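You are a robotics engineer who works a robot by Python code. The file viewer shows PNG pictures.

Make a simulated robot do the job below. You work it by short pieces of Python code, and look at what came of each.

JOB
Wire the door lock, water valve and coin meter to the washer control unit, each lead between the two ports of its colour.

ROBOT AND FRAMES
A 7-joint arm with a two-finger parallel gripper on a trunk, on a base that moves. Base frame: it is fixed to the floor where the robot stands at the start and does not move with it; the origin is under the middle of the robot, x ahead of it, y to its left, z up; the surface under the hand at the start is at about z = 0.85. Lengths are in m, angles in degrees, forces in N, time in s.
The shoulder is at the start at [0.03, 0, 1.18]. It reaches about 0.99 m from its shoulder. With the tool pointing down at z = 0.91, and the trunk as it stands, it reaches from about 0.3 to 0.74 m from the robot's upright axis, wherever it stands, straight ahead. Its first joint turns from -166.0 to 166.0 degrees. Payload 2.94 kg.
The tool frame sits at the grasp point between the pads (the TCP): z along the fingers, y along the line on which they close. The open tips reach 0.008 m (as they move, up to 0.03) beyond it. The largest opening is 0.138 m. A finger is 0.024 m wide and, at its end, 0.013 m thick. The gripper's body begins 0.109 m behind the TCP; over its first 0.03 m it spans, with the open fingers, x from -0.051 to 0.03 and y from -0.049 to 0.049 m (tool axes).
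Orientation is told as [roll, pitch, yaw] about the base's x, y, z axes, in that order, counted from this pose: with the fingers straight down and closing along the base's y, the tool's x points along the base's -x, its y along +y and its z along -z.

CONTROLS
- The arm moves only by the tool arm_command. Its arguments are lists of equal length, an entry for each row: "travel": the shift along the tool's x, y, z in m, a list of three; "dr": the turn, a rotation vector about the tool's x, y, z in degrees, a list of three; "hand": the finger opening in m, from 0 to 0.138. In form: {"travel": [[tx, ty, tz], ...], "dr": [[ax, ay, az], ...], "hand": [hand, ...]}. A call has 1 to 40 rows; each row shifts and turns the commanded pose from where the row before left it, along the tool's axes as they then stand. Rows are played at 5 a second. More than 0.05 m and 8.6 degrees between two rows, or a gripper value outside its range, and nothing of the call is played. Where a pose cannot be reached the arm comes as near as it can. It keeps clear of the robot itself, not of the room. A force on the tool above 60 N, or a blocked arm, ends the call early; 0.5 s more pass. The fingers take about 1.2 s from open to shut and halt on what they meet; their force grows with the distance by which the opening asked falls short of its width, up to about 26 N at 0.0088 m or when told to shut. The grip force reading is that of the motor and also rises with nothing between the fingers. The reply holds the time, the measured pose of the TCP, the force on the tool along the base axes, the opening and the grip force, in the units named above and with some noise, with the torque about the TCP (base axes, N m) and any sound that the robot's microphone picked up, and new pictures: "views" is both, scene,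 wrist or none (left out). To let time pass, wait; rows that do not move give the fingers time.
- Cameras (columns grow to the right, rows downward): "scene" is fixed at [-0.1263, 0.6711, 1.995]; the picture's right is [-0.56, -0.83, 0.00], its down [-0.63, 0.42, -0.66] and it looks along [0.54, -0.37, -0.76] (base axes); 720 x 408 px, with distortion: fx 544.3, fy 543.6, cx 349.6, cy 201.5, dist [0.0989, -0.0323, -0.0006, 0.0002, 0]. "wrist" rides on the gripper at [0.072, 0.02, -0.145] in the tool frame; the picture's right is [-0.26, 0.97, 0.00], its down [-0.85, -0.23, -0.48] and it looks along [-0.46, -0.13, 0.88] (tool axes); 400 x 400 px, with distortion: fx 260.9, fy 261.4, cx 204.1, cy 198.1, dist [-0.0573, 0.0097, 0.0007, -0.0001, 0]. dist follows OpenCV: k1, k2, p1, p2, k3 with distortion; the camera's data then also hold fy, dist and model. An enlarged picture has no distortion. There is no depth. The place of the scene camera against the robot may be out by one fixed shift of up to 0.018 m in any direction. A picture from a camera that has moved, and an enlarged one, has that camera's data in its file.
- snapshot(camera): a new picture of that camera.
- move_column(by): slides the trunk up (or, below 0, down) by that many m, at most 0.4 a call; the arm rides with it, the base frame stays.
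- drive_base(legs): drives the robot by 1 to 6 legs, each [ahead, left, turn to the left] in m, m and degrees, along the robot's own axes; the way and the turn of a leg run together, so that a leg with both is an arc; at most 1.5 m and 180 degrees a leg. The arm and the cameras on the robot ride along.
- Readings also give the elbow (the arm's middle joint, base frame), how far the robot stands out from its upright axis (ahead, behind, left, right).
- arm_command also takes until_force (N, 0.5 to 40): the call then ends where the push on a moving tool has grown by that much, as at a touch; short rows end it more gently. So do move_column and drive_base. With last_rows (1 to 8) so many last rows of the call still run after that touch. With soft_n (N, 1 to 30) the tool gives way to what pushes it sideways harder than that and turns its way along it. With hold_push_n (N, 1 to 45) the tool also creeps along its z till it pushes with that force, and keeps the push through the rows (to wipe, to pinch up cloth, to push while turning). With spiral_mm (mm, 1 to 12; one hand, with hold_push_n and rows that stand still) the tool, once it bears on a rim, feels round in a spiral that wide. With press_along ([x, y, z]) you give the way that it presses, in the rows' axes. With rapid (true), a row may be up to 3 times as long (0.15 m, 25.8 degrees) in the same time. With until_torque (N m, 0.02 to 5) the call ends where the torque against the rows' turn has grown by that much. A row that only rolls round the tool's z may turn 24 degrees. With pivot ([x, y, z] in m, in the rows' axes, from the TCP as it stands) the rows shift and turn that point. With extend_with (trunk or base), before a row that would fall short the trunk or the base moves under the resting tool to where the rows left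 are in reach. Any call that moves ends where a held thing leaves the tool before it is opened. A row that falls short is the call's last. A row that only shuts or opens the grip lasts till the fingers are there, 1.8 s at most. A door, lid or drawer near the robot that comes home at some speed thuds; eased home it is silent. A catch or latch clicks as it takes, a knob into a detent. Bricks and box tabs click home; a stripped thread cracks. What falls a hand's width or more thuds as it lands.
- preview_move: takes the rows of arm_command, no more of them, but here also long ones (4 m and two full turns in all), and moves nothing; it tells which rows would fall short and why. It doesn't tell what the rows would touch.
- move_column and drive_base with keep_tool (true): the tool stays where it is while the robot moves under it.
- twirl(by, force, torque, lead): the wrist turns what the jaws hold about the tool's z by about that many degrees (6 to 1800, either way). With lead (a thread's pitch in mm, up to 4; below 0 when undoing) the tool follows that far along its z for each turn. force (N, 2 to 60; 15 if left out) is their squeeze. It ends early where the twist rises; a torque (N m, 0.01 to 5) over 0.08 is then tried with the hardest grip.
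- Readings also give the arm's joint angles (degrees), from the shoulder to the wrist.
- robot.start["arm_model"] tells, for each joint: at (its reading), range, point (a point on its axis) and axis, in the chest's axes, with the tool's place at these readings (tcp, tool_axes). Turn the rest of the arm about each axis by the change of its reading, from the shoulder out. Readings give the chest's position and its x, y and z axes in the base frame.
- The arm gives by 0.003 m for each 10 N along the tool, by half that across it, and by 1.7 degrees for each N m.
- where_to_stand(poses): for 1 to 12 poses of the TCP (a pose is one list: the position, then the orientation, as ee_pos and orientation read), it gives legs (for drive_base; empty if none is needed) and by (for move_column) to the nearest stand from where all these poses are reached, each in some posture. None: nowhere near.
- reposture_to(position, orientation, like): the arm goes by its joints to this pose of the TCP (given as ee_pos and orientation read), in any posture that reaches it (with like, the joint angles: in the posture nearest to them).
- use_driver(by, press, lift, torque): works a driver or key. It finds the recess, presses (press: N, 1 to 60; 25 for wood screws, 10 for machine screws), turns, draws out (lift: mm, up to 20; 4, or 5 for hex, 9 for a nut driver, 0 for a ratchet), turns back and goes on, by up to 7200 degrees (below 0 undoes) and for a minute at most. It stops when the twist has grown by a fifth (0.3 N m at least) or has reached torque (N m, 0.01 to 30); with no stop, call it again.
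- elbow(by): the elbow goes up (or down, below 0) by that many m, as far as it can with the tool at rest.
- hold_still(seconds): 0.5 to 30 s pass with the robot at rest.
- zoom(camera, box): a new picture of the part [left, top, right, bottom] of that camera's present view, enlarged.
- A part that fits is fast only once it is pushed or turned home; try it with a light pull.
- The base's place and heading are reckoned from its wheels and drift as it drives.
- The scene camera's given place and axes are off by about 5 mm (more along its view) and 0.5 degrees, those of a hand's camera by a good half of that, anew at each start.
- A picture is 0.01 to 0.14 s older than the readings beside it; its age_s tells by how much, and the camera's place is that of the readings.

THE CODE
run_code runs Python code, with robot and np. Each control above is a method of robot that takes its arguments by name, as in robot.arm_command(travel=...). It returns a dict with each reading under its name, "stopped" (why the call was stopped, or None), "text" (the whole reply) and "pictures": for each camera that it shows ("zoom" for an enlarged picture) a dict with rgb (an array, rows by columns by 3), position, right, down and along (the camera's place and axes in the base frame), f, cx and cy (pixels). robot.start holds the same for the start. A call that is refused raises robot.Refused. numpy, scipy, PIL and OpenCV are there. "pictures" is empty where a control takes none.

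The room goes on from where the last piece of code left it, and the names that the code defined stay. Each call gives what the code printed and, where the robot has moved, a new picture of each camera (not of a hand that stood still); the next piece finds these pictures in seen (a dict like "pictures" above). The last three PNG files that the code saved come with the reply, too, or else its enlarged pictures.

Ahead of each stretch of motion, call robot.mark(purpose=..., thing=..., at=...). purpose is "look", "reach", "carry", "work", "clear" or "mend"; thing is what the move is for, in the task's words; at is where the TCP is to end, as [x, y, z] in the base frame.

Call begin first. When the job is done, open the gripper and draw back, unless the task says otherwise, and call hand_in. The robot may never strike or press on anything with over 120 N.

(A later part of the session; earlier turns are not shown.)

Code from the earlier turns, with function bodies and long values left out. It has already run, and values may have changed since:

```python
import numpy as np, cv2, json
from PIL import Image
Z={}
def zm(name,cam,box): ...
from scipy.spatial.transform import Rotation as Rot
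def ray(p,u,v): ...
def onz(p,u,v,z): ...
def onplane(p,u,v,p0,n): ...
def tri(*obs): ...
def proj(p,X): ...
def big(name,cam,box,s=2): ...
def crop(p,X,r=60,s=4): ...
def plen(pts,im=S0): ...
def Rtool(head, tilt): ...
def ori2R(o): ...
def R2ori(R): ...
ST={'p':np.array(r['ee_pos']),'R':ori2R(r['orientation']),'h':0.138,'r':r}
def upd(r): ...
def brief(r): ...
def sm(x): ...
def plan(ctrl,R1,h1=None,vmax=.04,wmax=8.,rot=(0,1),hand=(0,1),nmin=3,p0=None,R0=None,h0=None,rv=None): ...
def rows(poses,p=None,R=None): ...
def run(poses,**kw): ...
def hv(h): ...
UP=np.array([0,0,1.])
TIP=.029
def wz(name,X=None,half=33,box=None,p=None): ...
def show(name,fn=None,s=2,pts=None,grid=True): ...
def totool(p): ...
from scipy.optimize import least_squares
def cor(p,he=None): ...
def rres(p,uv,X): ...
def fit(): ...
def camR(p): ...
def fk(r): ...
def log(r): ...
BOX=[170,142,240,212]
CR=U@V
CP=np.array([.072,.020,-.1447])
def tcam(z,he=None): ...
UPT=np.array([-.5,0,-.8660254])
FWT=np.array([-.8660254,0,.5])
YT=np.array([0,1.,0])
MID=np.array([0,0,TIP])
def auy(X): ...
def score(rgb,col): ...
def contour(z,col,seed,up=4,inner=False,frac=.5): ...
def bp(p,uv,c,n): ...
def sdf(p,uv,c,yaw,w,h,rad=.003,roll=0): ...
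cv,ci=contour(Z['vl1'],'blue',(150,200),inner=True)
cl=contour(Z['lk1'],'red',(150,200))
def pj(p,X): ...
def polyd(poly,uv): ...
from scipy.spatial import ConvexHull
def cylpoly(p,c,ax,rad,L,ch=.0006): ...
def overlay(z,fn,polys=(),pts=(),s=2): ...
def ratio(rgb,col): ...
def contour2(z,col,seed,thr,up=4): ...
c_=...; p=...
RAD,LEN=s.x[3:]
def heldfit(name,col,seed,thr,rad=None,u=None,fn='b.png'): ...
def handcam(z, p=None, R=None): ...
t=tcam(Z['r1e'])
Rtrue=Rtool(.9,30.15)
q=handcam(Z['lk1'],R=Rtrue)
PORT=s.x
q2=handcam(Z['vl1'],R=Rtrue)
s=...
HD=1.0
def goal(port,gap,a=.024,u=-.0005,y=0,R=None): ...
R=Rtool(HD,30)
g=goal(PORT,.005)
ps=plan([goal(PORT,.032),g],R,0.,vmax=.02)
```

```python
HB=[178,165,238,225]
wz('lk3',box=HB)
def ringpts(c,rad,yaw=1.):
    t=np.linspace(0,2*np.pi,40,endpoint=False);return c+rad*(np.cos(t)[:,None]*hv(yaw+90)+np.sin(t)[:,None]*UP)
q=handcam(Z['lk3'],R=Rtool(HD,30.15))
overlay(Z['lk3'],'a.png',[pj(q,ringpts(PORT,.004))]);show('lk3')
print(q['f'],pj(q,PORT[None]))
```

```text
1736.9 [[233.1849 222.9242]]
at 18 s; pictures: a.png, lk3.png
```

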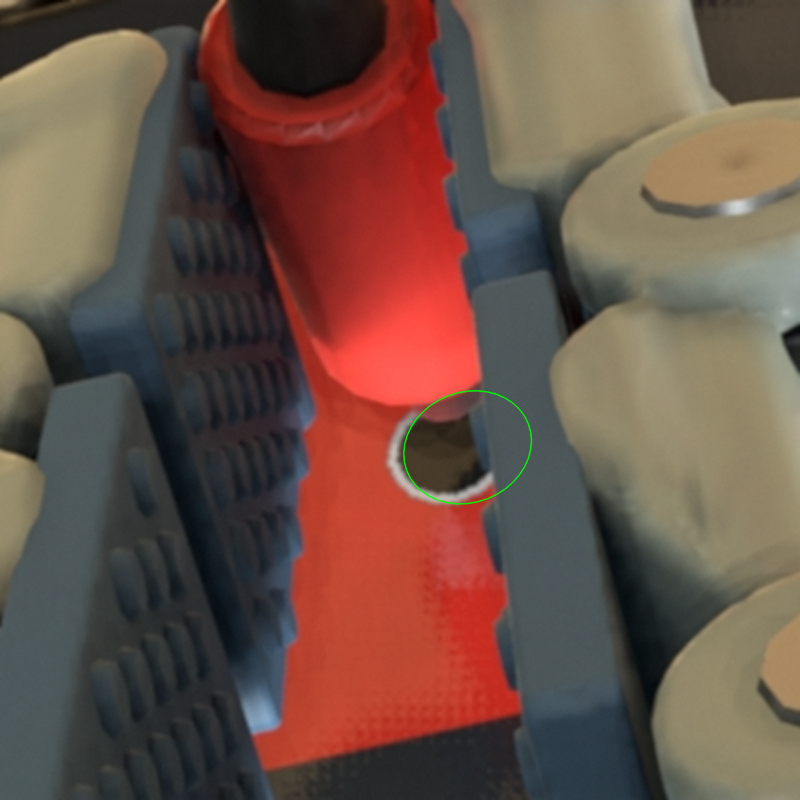

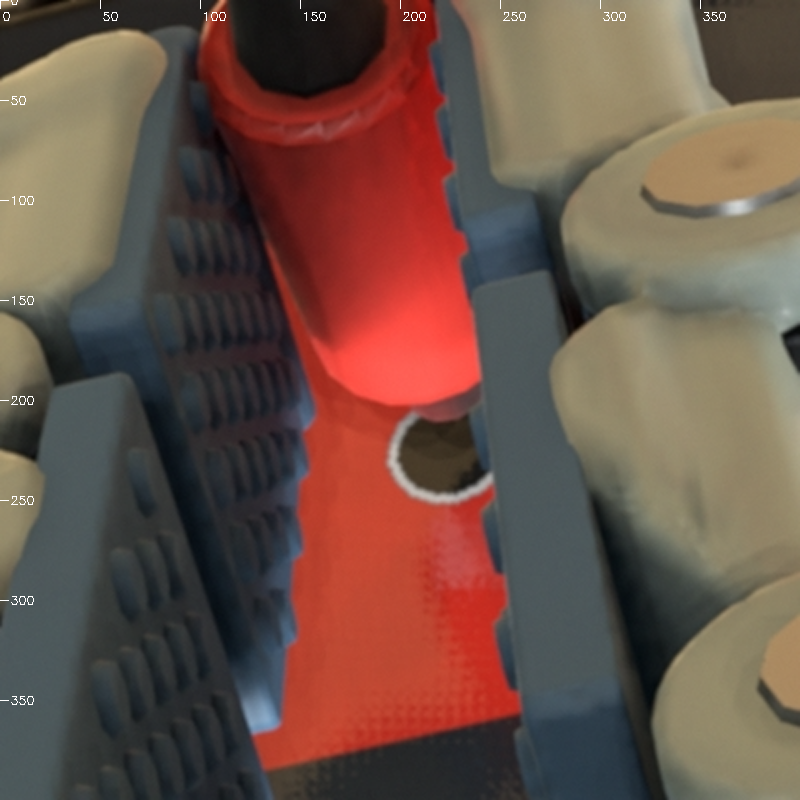

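```python
P2=onplane(q,225.5,223.5,PORT,hv(HD));print((P2-PORT)*1e3);PORT=P2
PORTS={'lock':PORT.copy(),'valve':np.array([.754,.0452,.8932])}
robot.mark(purpose='work',thing='red plug into the door lock port',at=[float(x) for x in goal(PORT,-.010)])
ps=[(goal(PORT,g_),R,0.) for g_ in(.003,.001,-.001,-.003,-.005,-.007,-.009,-.011,-.0125,-.014)]
r=run(ps,until_force=14)
print('depth mm',(ST['pm']-goal(PORT,0))@hv(HD)*1e3,fk(r)[0]+[0,.224,1.179]-goal(PORT,0))
wz('lk4',box=BOX);show('lk4')
a=big('s_lock','scene',[390,130,440,175])
```

```text
[ 0.0165 -0.9481 -0.1754]
{'t': 20.2, 'stopped': None, 'ee_pos': [0.7239, -0.1412, 0.9185], 'orientation': [0.0, -29.4, 0.9], 'force': [-9.9, 0.1, -0.1], 'ft_torque': [0.0, 0.26, 0.0], 'gripper_width': 0.0127, 'finger_force': 26.0, 'joint angles': [19.2, 71.3, -34.7, 50.5, 64.7, 50.1, -64.1]}
["joints allow a turn about the tool's z of: [230.0, -110.0]"]
err mm [-6.5177 -0.7111 -1.2492] deg [-0.0099  0.5999 -0.1   ]
depth mm 7.470905507608053 [ 0.0089  0.0013 -0.0028]
at 20 s; pictures: scene, wrist, lk4.png
```

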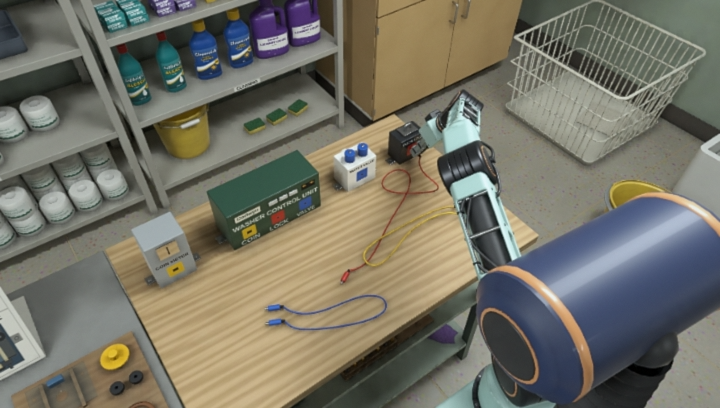

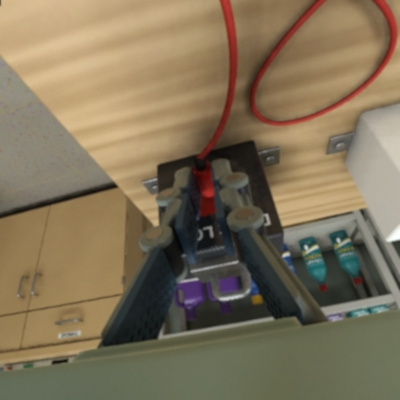

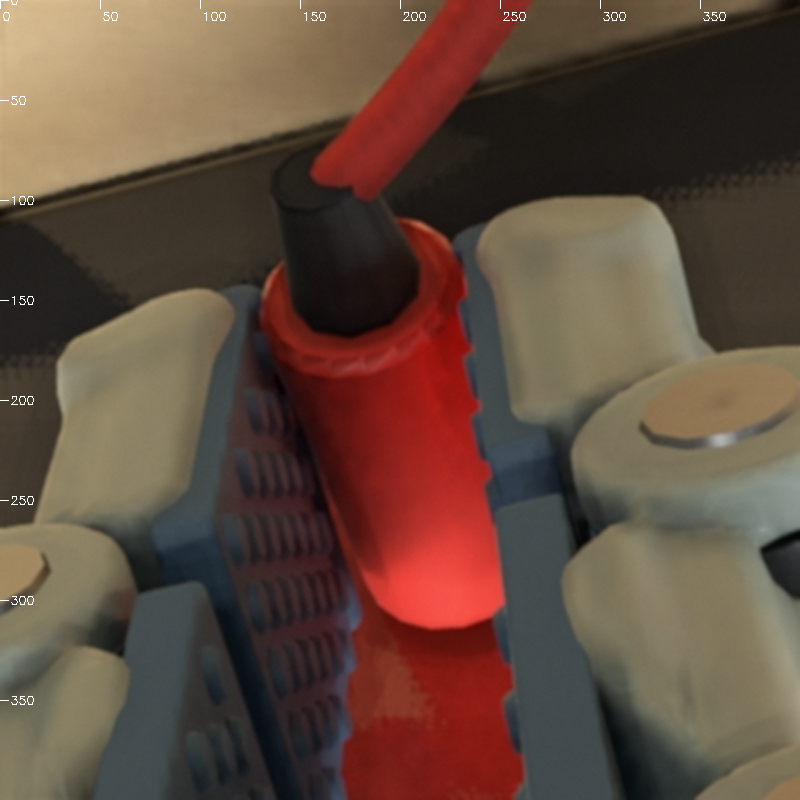

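```python
print(r['text'])
a=big('s_lock','scene',[400,138,430,163]);Image.fromarray(a['rgb']).save('a.png')
wz('lk5',box=[130,120,280,270]);show('lk5')
print(Z['lk2']['position'],Z['lk5']['position'],Z['lk2']['along'],Z['lk5']['along'])
```

```text
t: 20.2
ee_pos: [0.7239, -0.1412, 0.9185]
orientation: [0.0, -29.4, 0.9]
force: [-9.9, 0.1, -0.1]
ft_torque: [0.0, 0.26, 0.0]
gripper_width: 0.0127
finger_force: 26.0
joint angles: [19.2, 71.3, -34.7, 50.5, 64.7, 50.1, -64.1]
elbow: [0.3512, 0.09, 1.2694]
joints allow a turn about the tool's z of: [230.0, -110.0]
trunk travel left (down, up): [-0.4, 0.054]
robot x, y, heading: [-0.0014, 0.2209, 0.1]
stands out: [0.75, 0.283, 0.283, 0.417]
chest position: [-0.0011, 0.2243, 1.1796]
chest axes: [[1.0, -0.0024, 0.0009], [0.0024, 1.0, 0.0], [-0.0009, 0.0, 1.0]]
[ 0.575  -0.1219  1.0089] [ 0.5912 -0.1231  1.0097] [ 0.8416 -0.1114 -0.5285] [ 0.8334 -0.1143 -0.5407]
at 20 s; pictures: a.png, lk5.png
```

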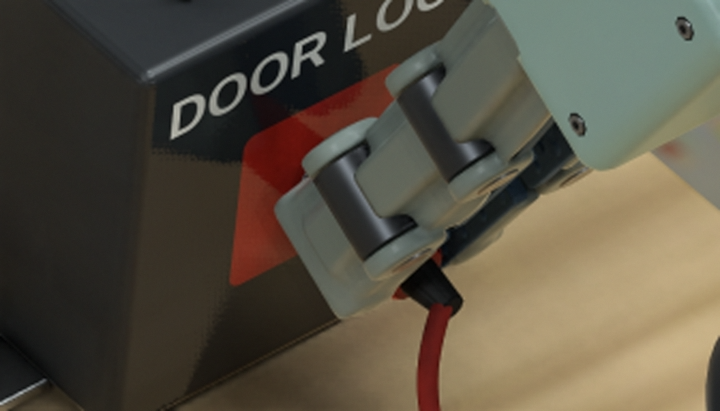

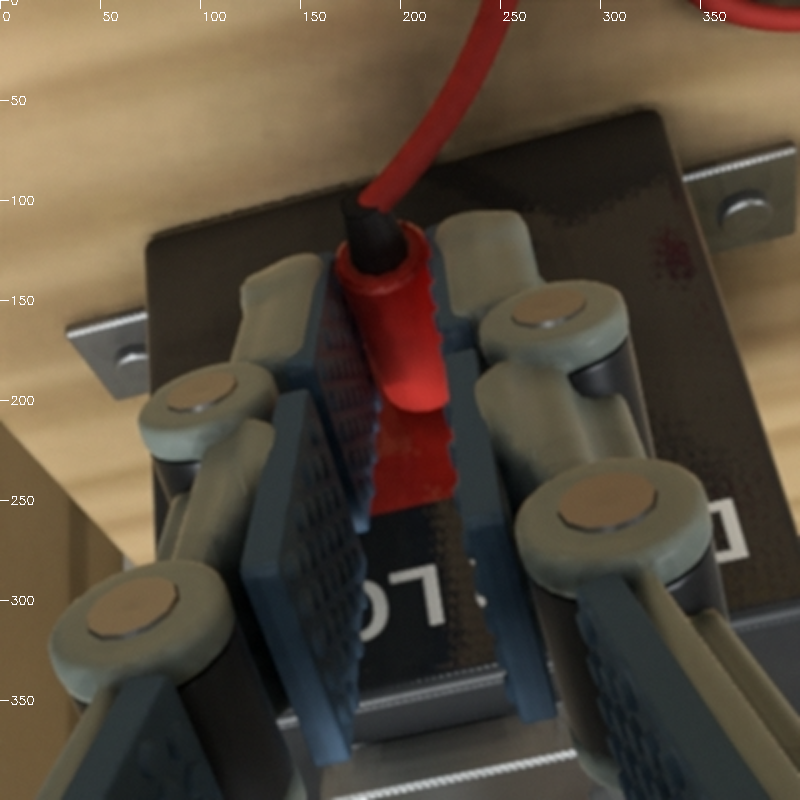

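```python
q1=handcam(Z['lk1'],p=np.array([.6805,-.0852,.9551]),R=Rtool(.9,30.15));q2=handcam(Z['lk2'],p=goal(PORT+[0,.00095,.00018],.005),R=Rtool(1,30.15))
n=hv(1)
print('lk1 corners',onplane(q1,56,90,PORT,n),onplane(q1,338,15,PORT,n))
print('lk2 corners',onplane(q2,82,136,PORT,n),onplane(q2,326,74,PORT,n),'plate top',onplane(q2,205,268,PORT,n),'L',onplane(q2,221,295,PORT,n),onplane(q2,226,321,PORT,n))
F2=[(82,136),(326,74),(221,295),(226,321)];F5=[(72,120),(329,54),(218,282),(223,311)]
Xf=np.array([onplane(q2,*uv,PORT,n) for uv in F2])
def f(x):
    q=handcam(Z['lk5'],p=x,R=Rtool(1,29.33));return (pj(q,Xf)-np.array(F5)).ravel()
s=least_squares(f,ST['pm'],x_scale=.001);print(s.x,s.fun,(s.x-goal(PORT,0))*1e3)
q5=handcam(Z['lk5'],p=s.x,R=Rtool(1,29.33))
print('plate top',onplane(q5,208,253,PORT,n)-PORT,'plug top on face',onplane(q5,208,205.5,PORT,n)-PORT,'on z=+5.6mm',onz(q5,208,205.5,PORT[2]+.0056)-PORT)
print('before: plug top',onz(q2,208,200.5,PORT[2]+.0056)-PORT)
```

```text
lk1 corners [ 0.7556 -0.1818  0.8515] [ 0.7541 -0.0949  0.8512]
lk2 corners [ 0.7557 -0.1829  0.8516] [ 0.7542 -0.0964  0.852 ] plate top [ 0.755  -0.1468  0.913 ] L [ 0.755  -0.1434  0.9227] [ 0.755  -0.1432  0.9309]
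[ 0.7243 -0.141   0.918 ] [ 0.8898 -0.2894  0.1336 -0.3633 -0.4956  1.1306 -0.3311 -0.5726] [ 7.8892 -0.2456 -1.7381]
plate top [ 0.0001 -0.0047  0.0188] plug top on face [ 0.     -0.0025  0.0034] on z=+5.6mm [-0.0034 -0.0021  0.0056]
before: plug top [-0.015  -0.0009  0.0056]
at 20 s; pictures: none, as the robot has not moved
```

```python
p0=ST['p'].copy()
ps=[(p0+hv(HD)*d+UP*u,R,0.) for d,u in((.001,.0008),(.0025,.0016),(.004,.002),(.0055,.0024),(.007,.0028))]
r=run(ps,until_force=12)
def depth():
    p=robot.snapshot(camera='wrist')['pictures']['wrist'];Rr=camR(p)@CR.T;pc=p['position']-Rr@CP
    a=pc+Rr@MID;b=ST['pm']+ST['Rm']@MID;m0=goal(PORT,0)+Rtool(HD,30)@MID
    print('mid rel. first touch (cam, reading) mm',(a-m0)*1e3,(b-m0)*1e3)
depth()
wz('lk6',box=[130,120,280,270]);show('lk6')
```

```text
{'t': 21.6, 'stopped': None, 'ee_pos': [0.727, -0.1403, 0.9215], 'orientation': [0.2, -28.9, 0.7], 'force': [-16.5, 0.9, 0.0], 'ft_torque': [0.06, 0.46, 0.05], 'gripper_width': 0.0127, 'finger_force': 25.4, 'joint angles': [19.5, 72.4, -35.4, 47.5, 63.7, 51.5, -61.8]}
["joints allow a turn about the tool's z of: [230.0, -120.0]", 'heard: snap']
err mm [-10.4166   0.0667  -1.0492] deg [ 0.1578  1.1025 -0.2017]
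mid rel. first touch (cam, reading) mm [12.0633 -0.3763  0.8912] [10.0952  0.4526  1.4772]
at 22 s; pictures: scene, wrist, lk6.png
```

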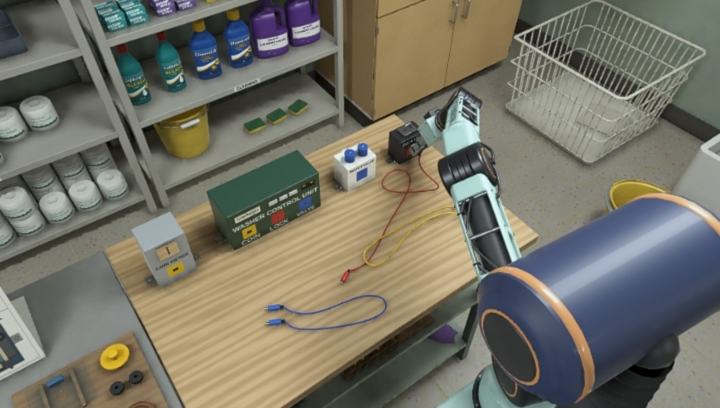

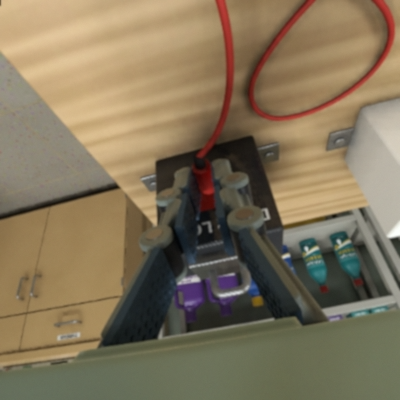

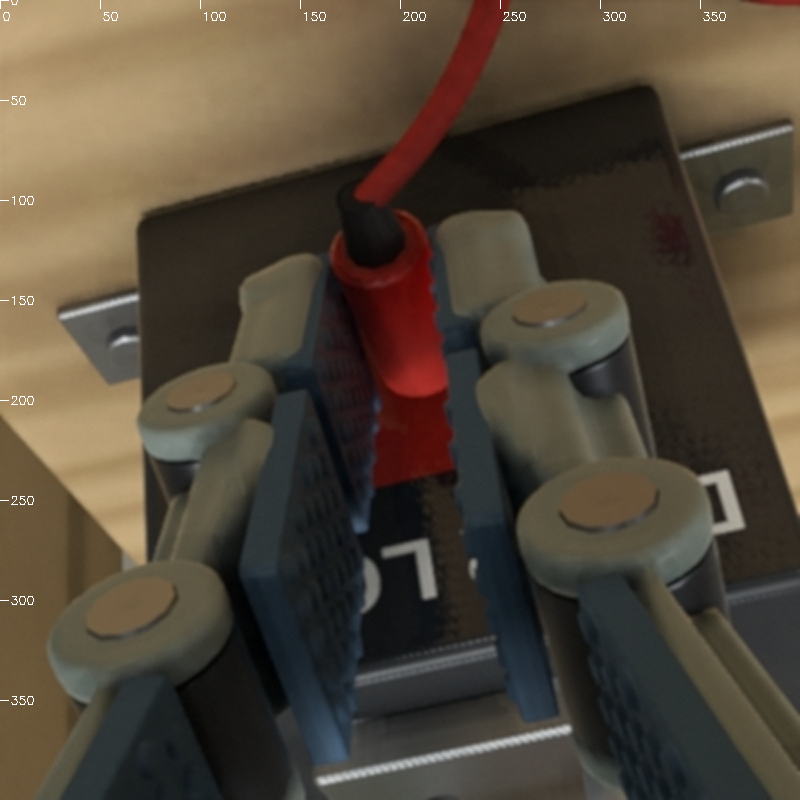

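```python
robot.mark(purpose='work',thing='light pull on the red plug in the door lock',at=[float(x) for x in goal(PORT,-.009)])
ps=[(goal(PORT,-d)+UP*u,R,0.) for d,u in((.016,.002),(.012,.0013),(.010,.001),(.009,.001),(.009,.001),(.009,.001))]
r=run(ps);depth()
```

```text
{'t': 22.8, 'stopped': None, 'ee_pos': [0.7278, -0.141, 0.9208], 'orientation': [-0.2, -30.4, 0.8], 'force': [3.3, -2.4, -0.8], 'ft_torque': [-0.1, -0.1, -0.07], 'gripper_width': 0.0127, 'finger_force': 25.9, 'joint angles': [19.1, 70.5, -33.9, 51.7, 65.3, 48.7, -65.3]}
['mean force: [4.23, -2.47, -0.26]', "joints allow a turn about the tool's z of: [240.0, -110.0]"]
err mm [ 2.3816 -0.4238  0.0508] deg [-0.1666 -0.4027 -0.3006]
mid rel. first touch (cam, reading) mm [11.6142 -0.3856  0.2456] [11.5573 -0.4161  1.1528]
at 23 s; pictures: scene, wrist
```

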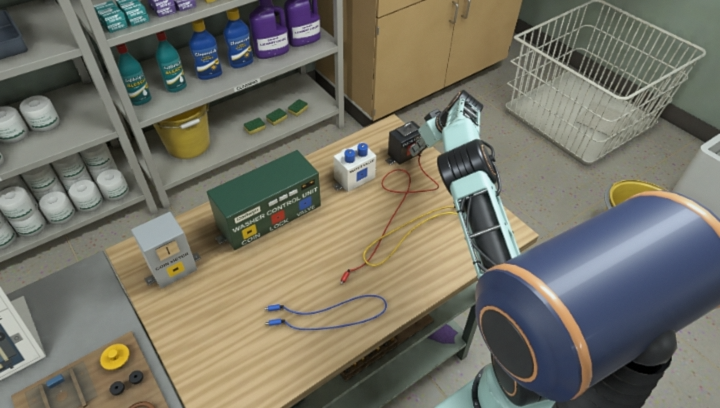

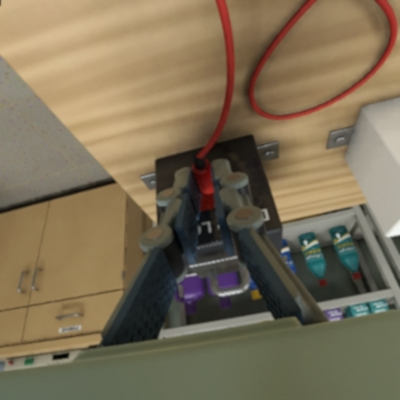

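```python
def leave(h=.028):
    r=run([(ST['p']+hv(HD)*.0015,ST['R'],h*.8),(ST['p']+hv(HD)*.0015,ST['R'],h)]);return r
def grasp_pose(c,head,back=.000):
    R=Rtool(head,30);m=np.array([c[0],c[1],.8575])-back*hv(head);return m-TIP*R[:,2],R
robot.mark(purpose='clear',thing='red plug in the door lock',at=[0.70,-0.14,0.97])
r=run([(ST['p'],ST['R'],.026)])
C2=np.array([.5132,.2635,.8565]);H2=119.6
g,R=grasp_pose(C2,H2);p0=ST['p']
robot.mark(purpose='reach',thing='red lead, second plug',at=[float(x) for x in g])
ps=plan([p0+[-.05,0,.10],[.56,.05,1.03],g+UP*.12,g+UP*.028],R,.026,vmax=.04,wmax=8,rot=(.12,.9))
print(len(ps),robot.preview_move(**rows(ps))['text'])
r=run(ps)
def plugfit(name,col,c0,h0,thr=.3,z=.8565,fn=None,seed=None):
    p=handcam(Z[name],R=ST['R']@Rot.from_euler('y',.15*0,degrees=True).as_matrix())
    seed=pj(p,(np.array(c0)+.004*hv(h0)+UP*.004)[None])[0] if seed is None else seed
    c_=contour2(Z[name],col,seed,thr)
    x0=[c0[0],c0[1],h0]
    for fs in(8,3,1):
        s=least_squares(lambda x:polyd(cylpoly(p,np.array([x[0],x[1],z]),hv(x[2]),.0061,.0271),c_),x0,x_scale=[.001,.001,1],loss='cauchy',f_scale=fs);x0=s.x
    overlay(Z[name],fn or name+'.png',[cylpoly(p,np.array([*s.x[:2],z]),hv(s.x[2]),.0061,.0271)],c_[::3]);print('plug',s.x,np.mean(abs(s.fun)<1.2))
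    return np.array([*s.x[:2],z]),s.x[2]
wz('r2a',X=C2,half=35)
C2,H2=plugfit('r2a','red',C2,H2)
a=big('s_lock','scene',[396,135,432,165]);Image.fromarray(a['rgb']).save('a.png')
```

```text
{'t': 23.8, 'stopped': None, 'ee_pos': [0.7279, -0.1409, 0.9208], 'orientation': [-0.3, -30.3, 0.8], 'force': [-0.1, -0.1, 0.4], 'ft_torque': [0.02, 0.01, 0.01], 'gripper_width': 0.026, 'finger_force': 0.1, 'joint angles': [19.1, 70.7, -33.9, 51.4, 65.2, 48.8, -65.1]}
['mean force: [0.26, -0.23, -0.13]', "joints allow a turn about the tool's z of: [240.0, -110.0]"]
err mm [ 2.4816 -0.3238  0.0508] deg [-0.2547 -0.304  -0.3507]
20 every row is in reach
{'t': 28.2, 'stopped': None, 'ee_pos': [0.5207, 0.2519, 0.9093], 'orientation': [0.3, -30.0, 119.3], 'force': [0.3, 0.1, -0.4], 'ft_torque': [0.01, -0.01, 0.04], 'gripper_width': 0.026, 'finger_force': 0.1, 'joint angles': [1.3, 51.9, -11.5, 85.7, 34.3, 68.3, -149.8]}
["joints allow a turn about the tool's z of: [340.0, -80.0]"]
err mm [ 0.3378  1.0077 -1.3147] deg [-0.1277  0.2262 -0.15  ]
plug [ 0.5111  0.2323 10.4408] 0.13274821722435545
at 28 s; pictures: scene, wrist, r2a.png, a.png
```

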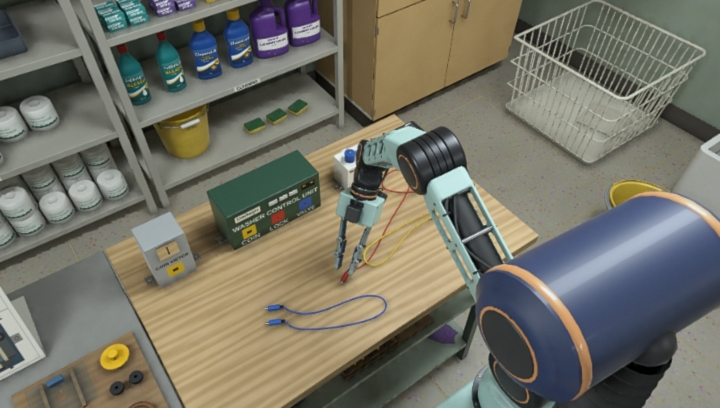

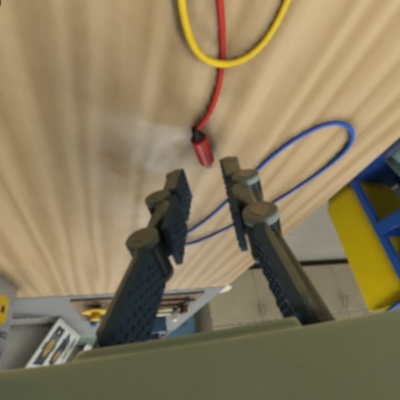

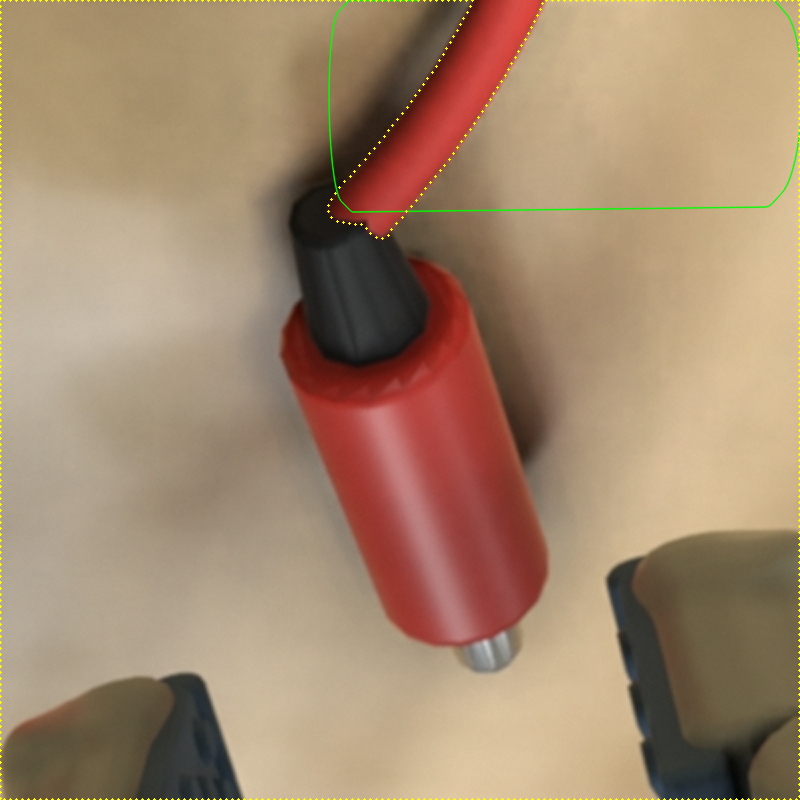

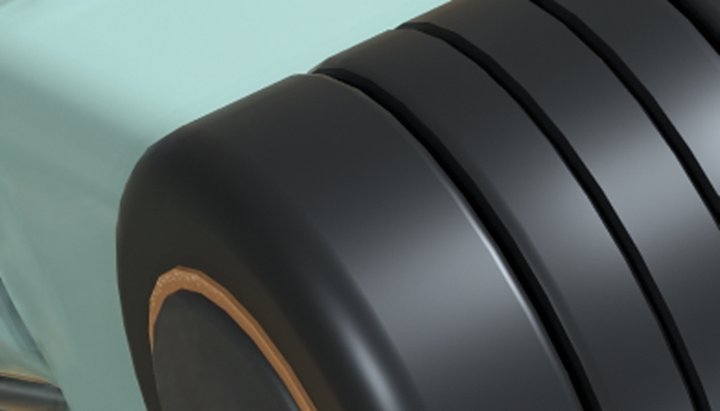

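```python
def contour3(z,col,poly,thr,up=4):
    S=cv2.resize(cv2.GaussianBlur(ratio(z['rgb'],col),(0,0),.7),None,fx=up,fy=up,interpolation=cv2.INTER_CUBIC)
    m=(S>thr).astype(np.uint8);m=cv2.morphologyEx(m,cv2.MORPH_OPEN,np.ones((5,5),np.uint8));n,l=cv2.connectedComponents(m)
    k=np.zeros_like(m);cv2.fillConvexPoly(k,np.round((poly+.5)*up).astype(np.int32),1)
    cnt=np.bincount(l[k>0],minlength=n);cnt[0]=0
    m=(l==cnt.argmax()).astype(np.uint8)
    cs,h=cv2.findContours(m,cv2.RETR_EXTERNAL,cv2.CHAIN_APPROX_NONE);return ((max(cs,key=len)[:,0]+.5)/up-.5)[::4]
def est():
    p=robot.snapshot(camera='wrist')['pictures']['wrist'];Rr=camR(p)@CR.T;pc=p['position']-Rr@CP
    ch=np.array(ST['r']['chest position']);pf=fk(ST['r'])[0]+[-.0005,.2235,1.179]
    print('cmd',ST['p'],'ee',ST['pm'],'cam',pc,'fk',pf,'ori ee',R2ori(ST['Rm']),'cam',R2ori(Rr))
    return (ST['pm']+pc+pf)/3,Rot.from_matrix([Rr,ST['Rm']]).mean().as_matrix()
def sync(w=.75):
    p,R=est();ST['p']=w*p+(1-w)*ST['p'];ST['R']=R
def plugfit(name,col,c0,h0,thr=.3,z=.8562,fn=None,rad=.00605,L=.0272):
    p=handcam(Z[name])
    c_=contour3(Z[name],col,cylpoly(p,np.array(c0),hv(h0),rad,L),thr)
    x0=[c0[0],c0[1],h0]
    for fs in(8,3,1):
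        s=least_squares(lambda x:polyd(cylpoly(p,np.array([x[0],x[1],z]),hv(x[2]),rad,L),c_),x0,x_scale=[.001,.001,1],loss='cauchy',f_scale=fs);x0=s.x
    s2=least_squares(lambda x:polyd(cylpoly(p,np.array([x[0],x[1],x[3]]),hv(x[2]),rad,L),c_),[*x0,z],x_scale=[.001,.001,1,.001],loss='cauchy',f_scale=1)
    overlay(Z[name],fn or name+'.png',[cylpoly(p,np.array([*s.x[:2],z]),hv(s.x[2]),rad,L)],c_[::3]);print('plug',s.x,np.mean(abs(s.fun)<1.2),'free z',s2.x)
    return np.array([*s.x[:2],z]),s.x[2]
sync()
C2,H2=plugfit('r2a','red',[.5132,.2635,.8565],119.6,thr=.27)
```

```text
cmd [0.5204 0.2509 0.9106] ee [0.5207 0.2519 0.9093] cam [0.5215 0.2533 0.909 ] fk [0.5209 0.253  0.9093] ori ee [  0.3 -30.  119.3] cam [  0.2541 -30.0875 119.4332]
plug [  0.5116   0.264  118.9509] 0.5509433962264151 free z [  0.5127   0.2617 119.4821   0.8584]
at 28 s; pictures: r2a.png
```

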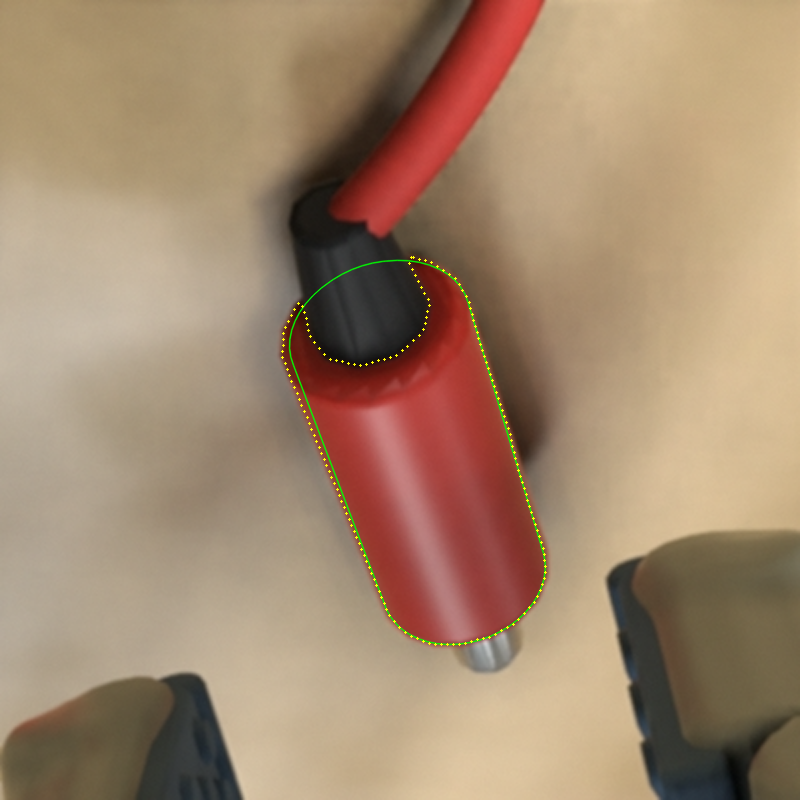

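```python
def grasp_pose(c,head,back=.000,z=.8572):
    R=Rtool(head,30);m=np.array([c[0],c[1],z])-back*hv(head);return m-TIP*R[:,2],R
def pick(c,head,name,z=.8572,back=0.):
    g,R=grasp_pose(c,head,z=z,back=back);hgt=ST['p'][2]-g[2]
    r=run(plan([g+UP*hgt*.5,g],R,vmax=.012))
    wz(name+'_open',box=BOX)
    if r['stopped'] or r['force'][2]>2.5: print('touch');return False
    r=run([(ST['p'],ST['R'],0.)]);wz(name+'_shut',box=BOX)
    Image.fromarray(np.hstack([cv2.resize(Z[name+k]['rgb'],None,fx=2,fy=2,interpolation=cv2.INTER_CUBIC) for k in('_open','_shut')])).save(name+'_grip.png')
    return .008<r['gripper_width']<.018
ok=pick([.5118,.264],119.5,'r2')
if ok:
    PORT=np.array([.7500,.3205,.8935]);R=Rtool(HD,30);g=goal(PORT,.012);p0=ST['p']
    robot.mark(purpose='carry',thing='red lead, second plug to the control unit LOCK port',at=[float(x) for x in goal(PORT,0)])
    ps=plan([p0+[.01,.005,.06],[.62,.32,.925],g],R,0.,vmax=.03,wmax=8,rot=(.06,.9))
    print(len(ps),robot.preview_move(**rows(ps))['text'])
    r=run(ps)
```

```text
{'t': 29.5, 'stopped': None, 'ee_pos': [0.518, 0.2507, 0.8832], 'orientation': [0.3, -30.0, 119.3], 'force': [-0.6, -0.4, 0.1], 'ft_torque': [0.01, 0.01, -0.02], 'gripper_width': 0.026, 'finger_force': 0.1, 'joint angles': [1.3, 54.6, -11.8, 86.0, 35.7, 66.0, -151.7]}
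["joints allow a turn about the tool's z of: [340.0, -80.0]"]
err mm [-0.9401 -0.6798  0.8853] deg [-0.1275  0.2263 -0.05  ]
{'t': 30.3, 'stopped': None, 'ee_pos': [0.518, 0.2511, 0.8841], 'orientation': [-0.2, -30.1, 119.4], 'force': [0.0, -0.5, 0.5], 'ft_torque': [0.01, 0.02, 0.0], 'gripper_width': 0.0131, 'finger_force': 25.6, 'joint angles': [1.5, 54.6, -11.5, 86.1, 35.8, 65.9, -152.0]}
['mean force: [0.01, 0.12, -0.39]', "joints allow a turn about the tool's z of: [340.0, -80.0]"]
err mm [-0.9401 -0.2798  1.7853] deg [ 0.1722 -0.1016 -0.2002]
18 every row is in reach
{'t': 34.3, 'stopped': None, 'ee_pos': [0.6999, 0.3184, 0.9217], 'orientation': [-0.1, -30.2, 1.3], 'force': [0.2, -0.7, 0.5], 'ft_torque': [-0.02, 0.01, 0.0], 'gripper_width': 0.0131, 'finger_force': 25.5, 'joint angles': [-34.2, 53.1, -35.2, 92.3, 65.5, 20.6, -41.6]}
["joints allow a turn about the tool's z of: [220.0, -240.0]"]
err mm [ 0.3923 -1.2187  2.5853] deg [-0.0825 -0.2017  0.2498]
at 34 s; pictures: scene, wrist, r2_grip.png
```

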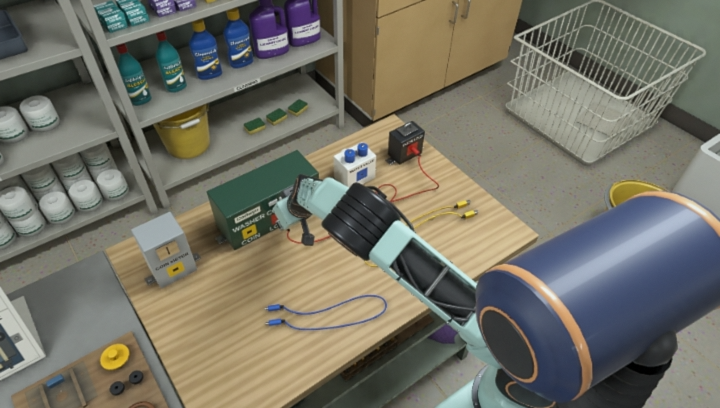

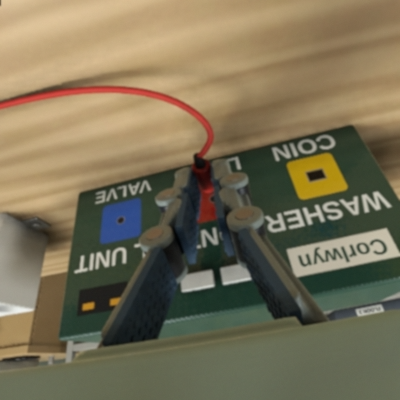

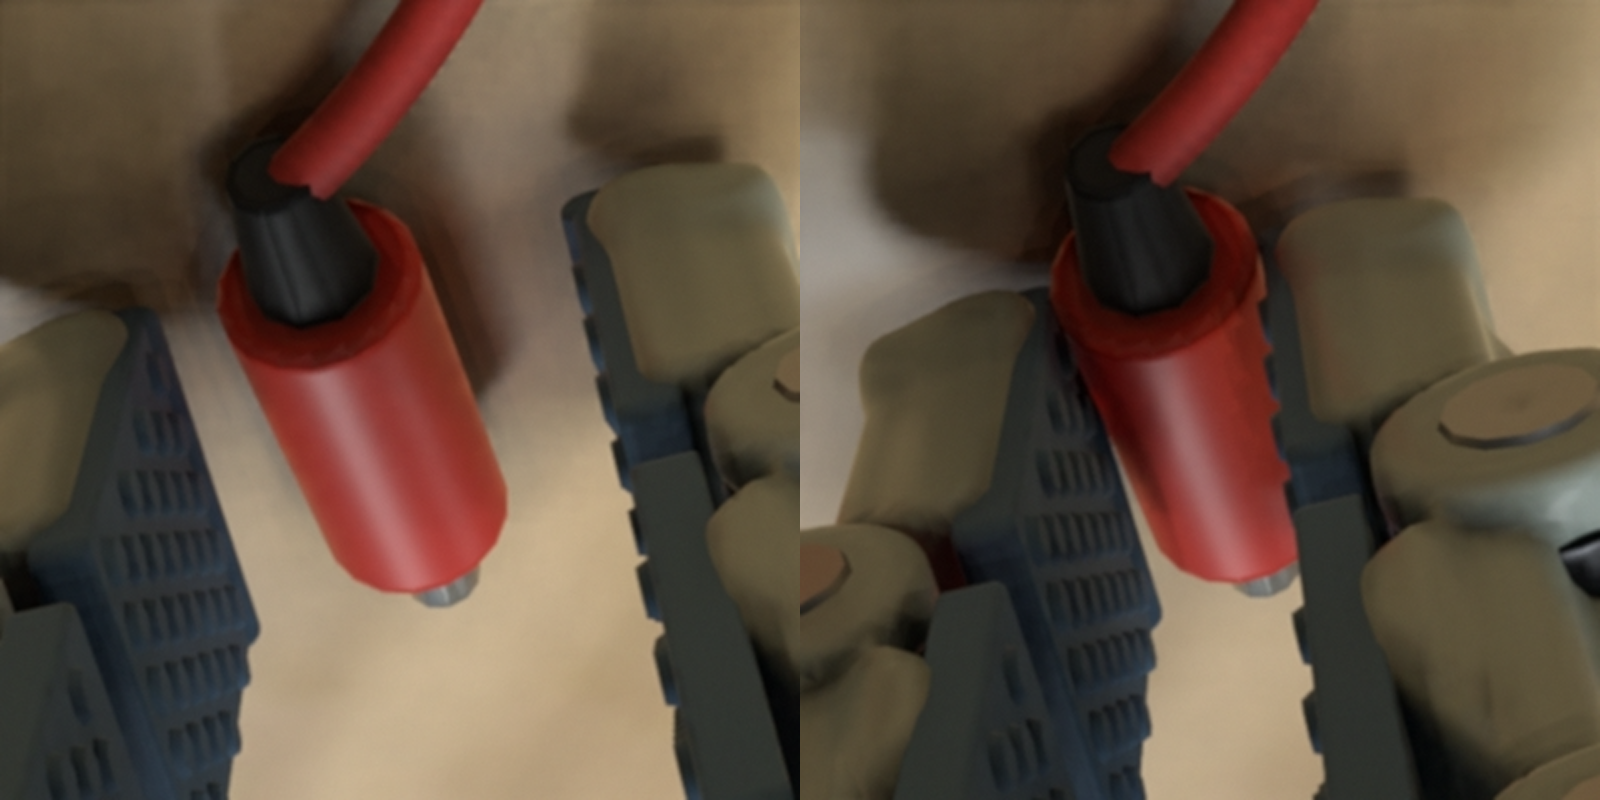

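```python
sync()
wz('cuV',box=[88,185,156,253]);wz('cuC',box=[280,140,354,214]);wz('cuL',box=HB);wz('r2h',box=BOX)
def platefit(items,x0,yaw0=1.,R=None,p=None):
    # items: (name,col,seed offset (y,z)); common plane
    cs=[]
    for (k,col),c in zip(items,x0):
        q=handcam(Z[k],p=p,R=R);seed=pj(q,(np.array(c)+hv(91)*.011+UP*.011)[None])[0];cs.append((q,contour(Z[k],col,seed)))
    out=[]
    for (q,c_),c in zip(cs,x0):
        s=least_squares(lambda x:sdf(q,c_,x[:3],x[3],.038,.038,.0028,x[4])*1e3,[*c,yaw0,0],x_scale=[.001,.001,.001,1,.01],loss='cauchy',f_scale=.15)
        s2=least_squares(lambda x:sdf(q,c_,x,yaw0,.038,.038,.0028)*1e3,s.x[:3],x_scale=.001,loss='cauchy',f_scale=.15)
        print('plate',s.x[:4],np.degrees(s.x[4]).round(2),'std',np.std(s.fun).round(3),'fixed yaw',s2.x);out.append(s2.x)
    return out
V,C=platefit([('cuV','blue'),('cuC','yel')],[[.7515,.2355,.8935],[.7486,.4055,.8935]])
M=(V+C)/2;print(M,np.degrees(np.arctan2(-(C-V)[0],(C-V)[1])),C-V)
q=handcam(Z['cuL']);overlay(Z['cuL'],'a.png',[pj(q,ringpts(M,.004))]);print(pj(q,M[None]));show('r2h')
def openfit(name,col,thr=.27,rad=.0062,L=.0272):
    t=tcam(Z[name]);c_=contour3(Z[name],col,cylpoly(t,MID,FWT,rad,L),thr)
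    for u in(0,-.001,-.002,-.003):
        mk=lambda x:(MID+x[0]*FWT+x[1]*YT+u*UPT,FWT+YT*x[2])
        x0=[0,0,0,rad,L]
        for fs in(5,1):
            s=least_squares(lambda x:polyd(cylpoly(t,*mk(x),x[3],x[4]),c_),x0,x_scale=[.001,.001,.02,.001,.001],loss='cauchy',f_scale=fs);x0=s.x
        print(name,'u',u,'a,y',s.x[:2]*1e3,'rad,L',s.x[3:]*1e3)
openfit('r1c','red');openfit('r2_open','red')
```

```text
cmd [0.6995 0.3196 0.9191] ee [0.6999 0.3184 0.9217] cam [0.6999 0.3185 0.9215] fk [0.6986 0.3196 0.9201] ori ee [ -0.1 -30.2   1.3] cam [ -0.1445 -30.2928   1.416 ]
plate [0.7493 0.2356 0.8925 0.8411] 0.06 std 0.137 fixed yaw [0.7492 0.2357 0.8926]
plate [0.7468 0.405  0.8925 0.8798] 0.04 std 0.133 fixed yaw [0.7469 0.405  0.8925]
[0.748  0.3203 0.8925] 0.7915394799564073 [-0.0023  0.1693 -0.0001]
[[240.12   225.2849]]
r1c u 0 a,y [-0.4121 -0.6908] rad,L [ 6.135  26.9969]
r1c u -0.001 a,y [ 0.9333 -0.8768] rad,L [ 6.1897 27.227 ]
r1c u -0.002 a,y [ 2.2788 -1.0629] rad,L [ 6.2444 27.4572]
r1c u -0.003 a,y [ 3.6242 -1.2489] rad,L [ 6.2991 27.6873]
r2_open u 0 a,y [-3.1978 -1.2984] rad,L [ 6.1288 26.8449]
r2_open u -0.001 a,y [-1.8772 -1.4899] rad,L [ 6.1834 27.0737]
r2_open u -0.002 a,y [-0.5566 -1.6813] rad,L [ 6.2381 27.3025]
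r2_open u -0.003 a,y [ 0.764  -1.8728] rad,L [ 6.2928 27.5312]
at 34 s; pictures: a.png, r2h.png
```

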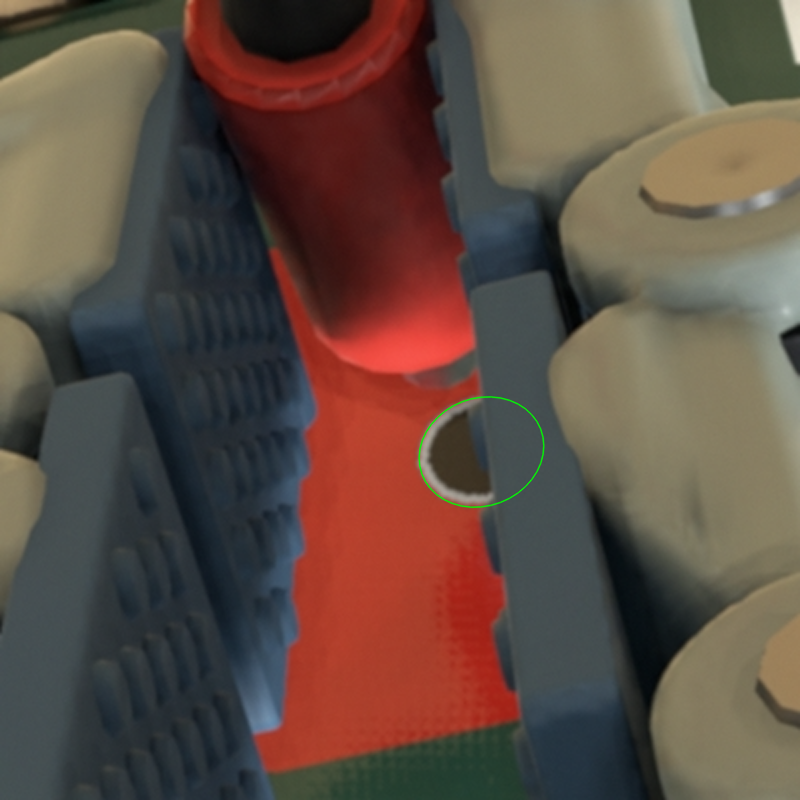

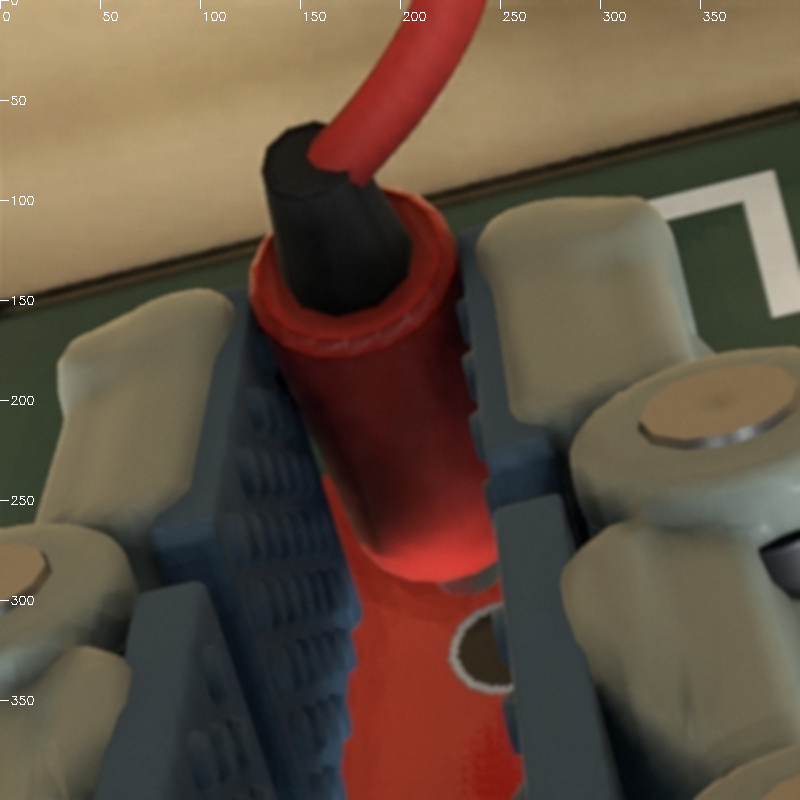

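```python
t=tcam(Z['r2h']);print('pin',auy(onplane(t,233,281.5,MID-.0012*UPT,UPT)),'tail',auy(onplane(t,152,80,MID-.0012*UPT,UPT)))
PORTS['cuV']=V;PORTS['cuC']=C;PORTS['cuL']=M
HD=.85;PORT=M.copy();R=Rtool(HD,30)
A=dict(a=.0225,u=-.0012,y=.0001)
def depth():
    p,Rr=est();m0=goal(PORT,0,**A)+Rtool(HD,30)@MID
    print('mid rel. first touch mm',(p+Rr@MID-m0)*1e3)
def insert(what,steps=((-.006,0),(-.003,0),(0,0),(.003,0),(.006,.0002),(.009,.0005),(.0115,.0008),(.014,.001),(.016,.0012),(.018,.0013),(.0195,.0014)),f=17):
    robot.mark(purpose='work',thing=what,at=[float(x) for x in goal(PORT,-.010,**A)])
    r=run([(goal(PORT,-d,**A)+UP*u,R,0.) for d,u in steps],until_force=f);depth();return r
r=insert('red plug into the control unit LOCK port')
wz('i2',box=[130,120,280,270]);show('i2')
```

```text
pin [18.813   0.4239 -1.2   ] tail [-25.1035   0.3442  -1.2   ]
{'t': 36.9, 'stopped': None, 'ee_pos': [0.7204, 0.3181, 0.9176], 'orientation': [0.3, -28.5, 0.6], 'force': [-16.0, 0.3, 0.5], 'ft_torque': [0.0, 0.48, 0.01], 'gripper_width': 0.0125, 'finger_force': 26.3, 'joint angles': [-33.9, 57.8, -38.7, 84.6, 61.7, 26.9, -34.2]}
["joints allow a turn about the tool's z of: [210.0, -230.0]", 'heard: snap']
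err mm [-10.1321  -1.8591  -2.6407] deg [ 0.2428  1.5032 -0.1034]
cmd [0.7305 0.32   0.9202] ee [0.7204 0.3181 0.9176] cam [0.7226 0.3191 0.9181] fk [0.7221 0.319  0.9167] ori ee [  0.3 -28.5   0.6] cam [  0.3209 -28.5036   0.6736]
mid rel. first touch mm [10.007  -0.8565 -1.7511]
at 37 s; pictures: scene, wrist, i2.png
```

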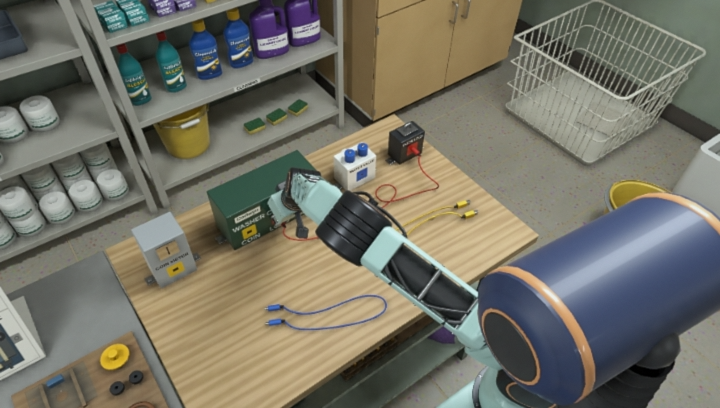

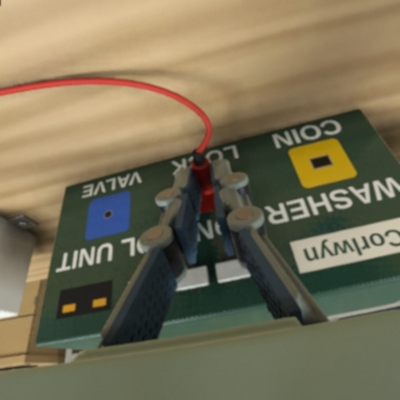

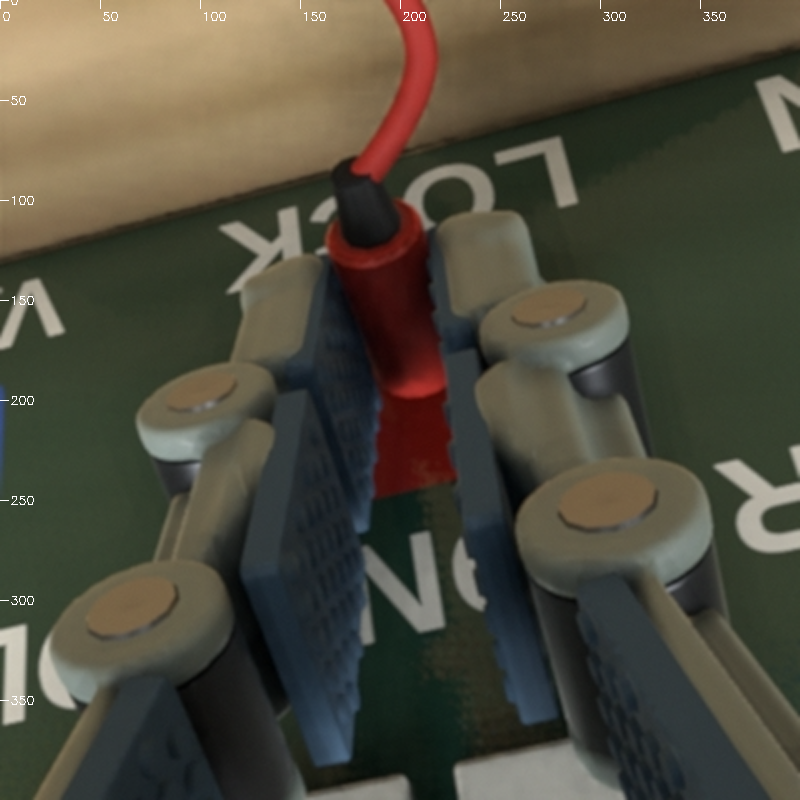

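```python
r=run([(goal(PORT,-d,**A)+UP*u,R,0.) for d,u in((.0195,.0028),(.020,.004),(.020,.004))]);depth()
wz('i2b',box=[130,120,280,270]);show('i2b')
```

```text
{'t': 37.5, 'stopped': None, 'ee_pos': [0.722, 0.3184, 0.9204], 'orientation': [0.2, -28.5, 0.6], 'force': [-15.6, -0.6, -0.9], 'ft_torque': [0.0, 0.45, -0.02], 'gripper_width': 0.0125, 'finger_force': 25.8, 'joint angles': [-34.1, 57.8, -38.9, 84.3, 61.4, 27.2, -33.8]}
["joints allow a turn about the tool's z of: [210.0, -230.0]"]
err mm [-9.032  -1.5665 -2.4407] deg [ 0.1555  1.5021 -0.1523]
cmd [0.731  0.32   0.9228] ee [0.722  0.3184 0.9204] cam [0.7228 0.3195 0.9196] fk [0.7231 0.3212 0.9186] ori ee [  0.2 -28.5   0.6] cam [  0.2634 -28.6685   0.576 ]
mid rel. first touch mm [10.977  0.085  0.348]
at 38 s; pictures: scene, wrist, i2b.png
```

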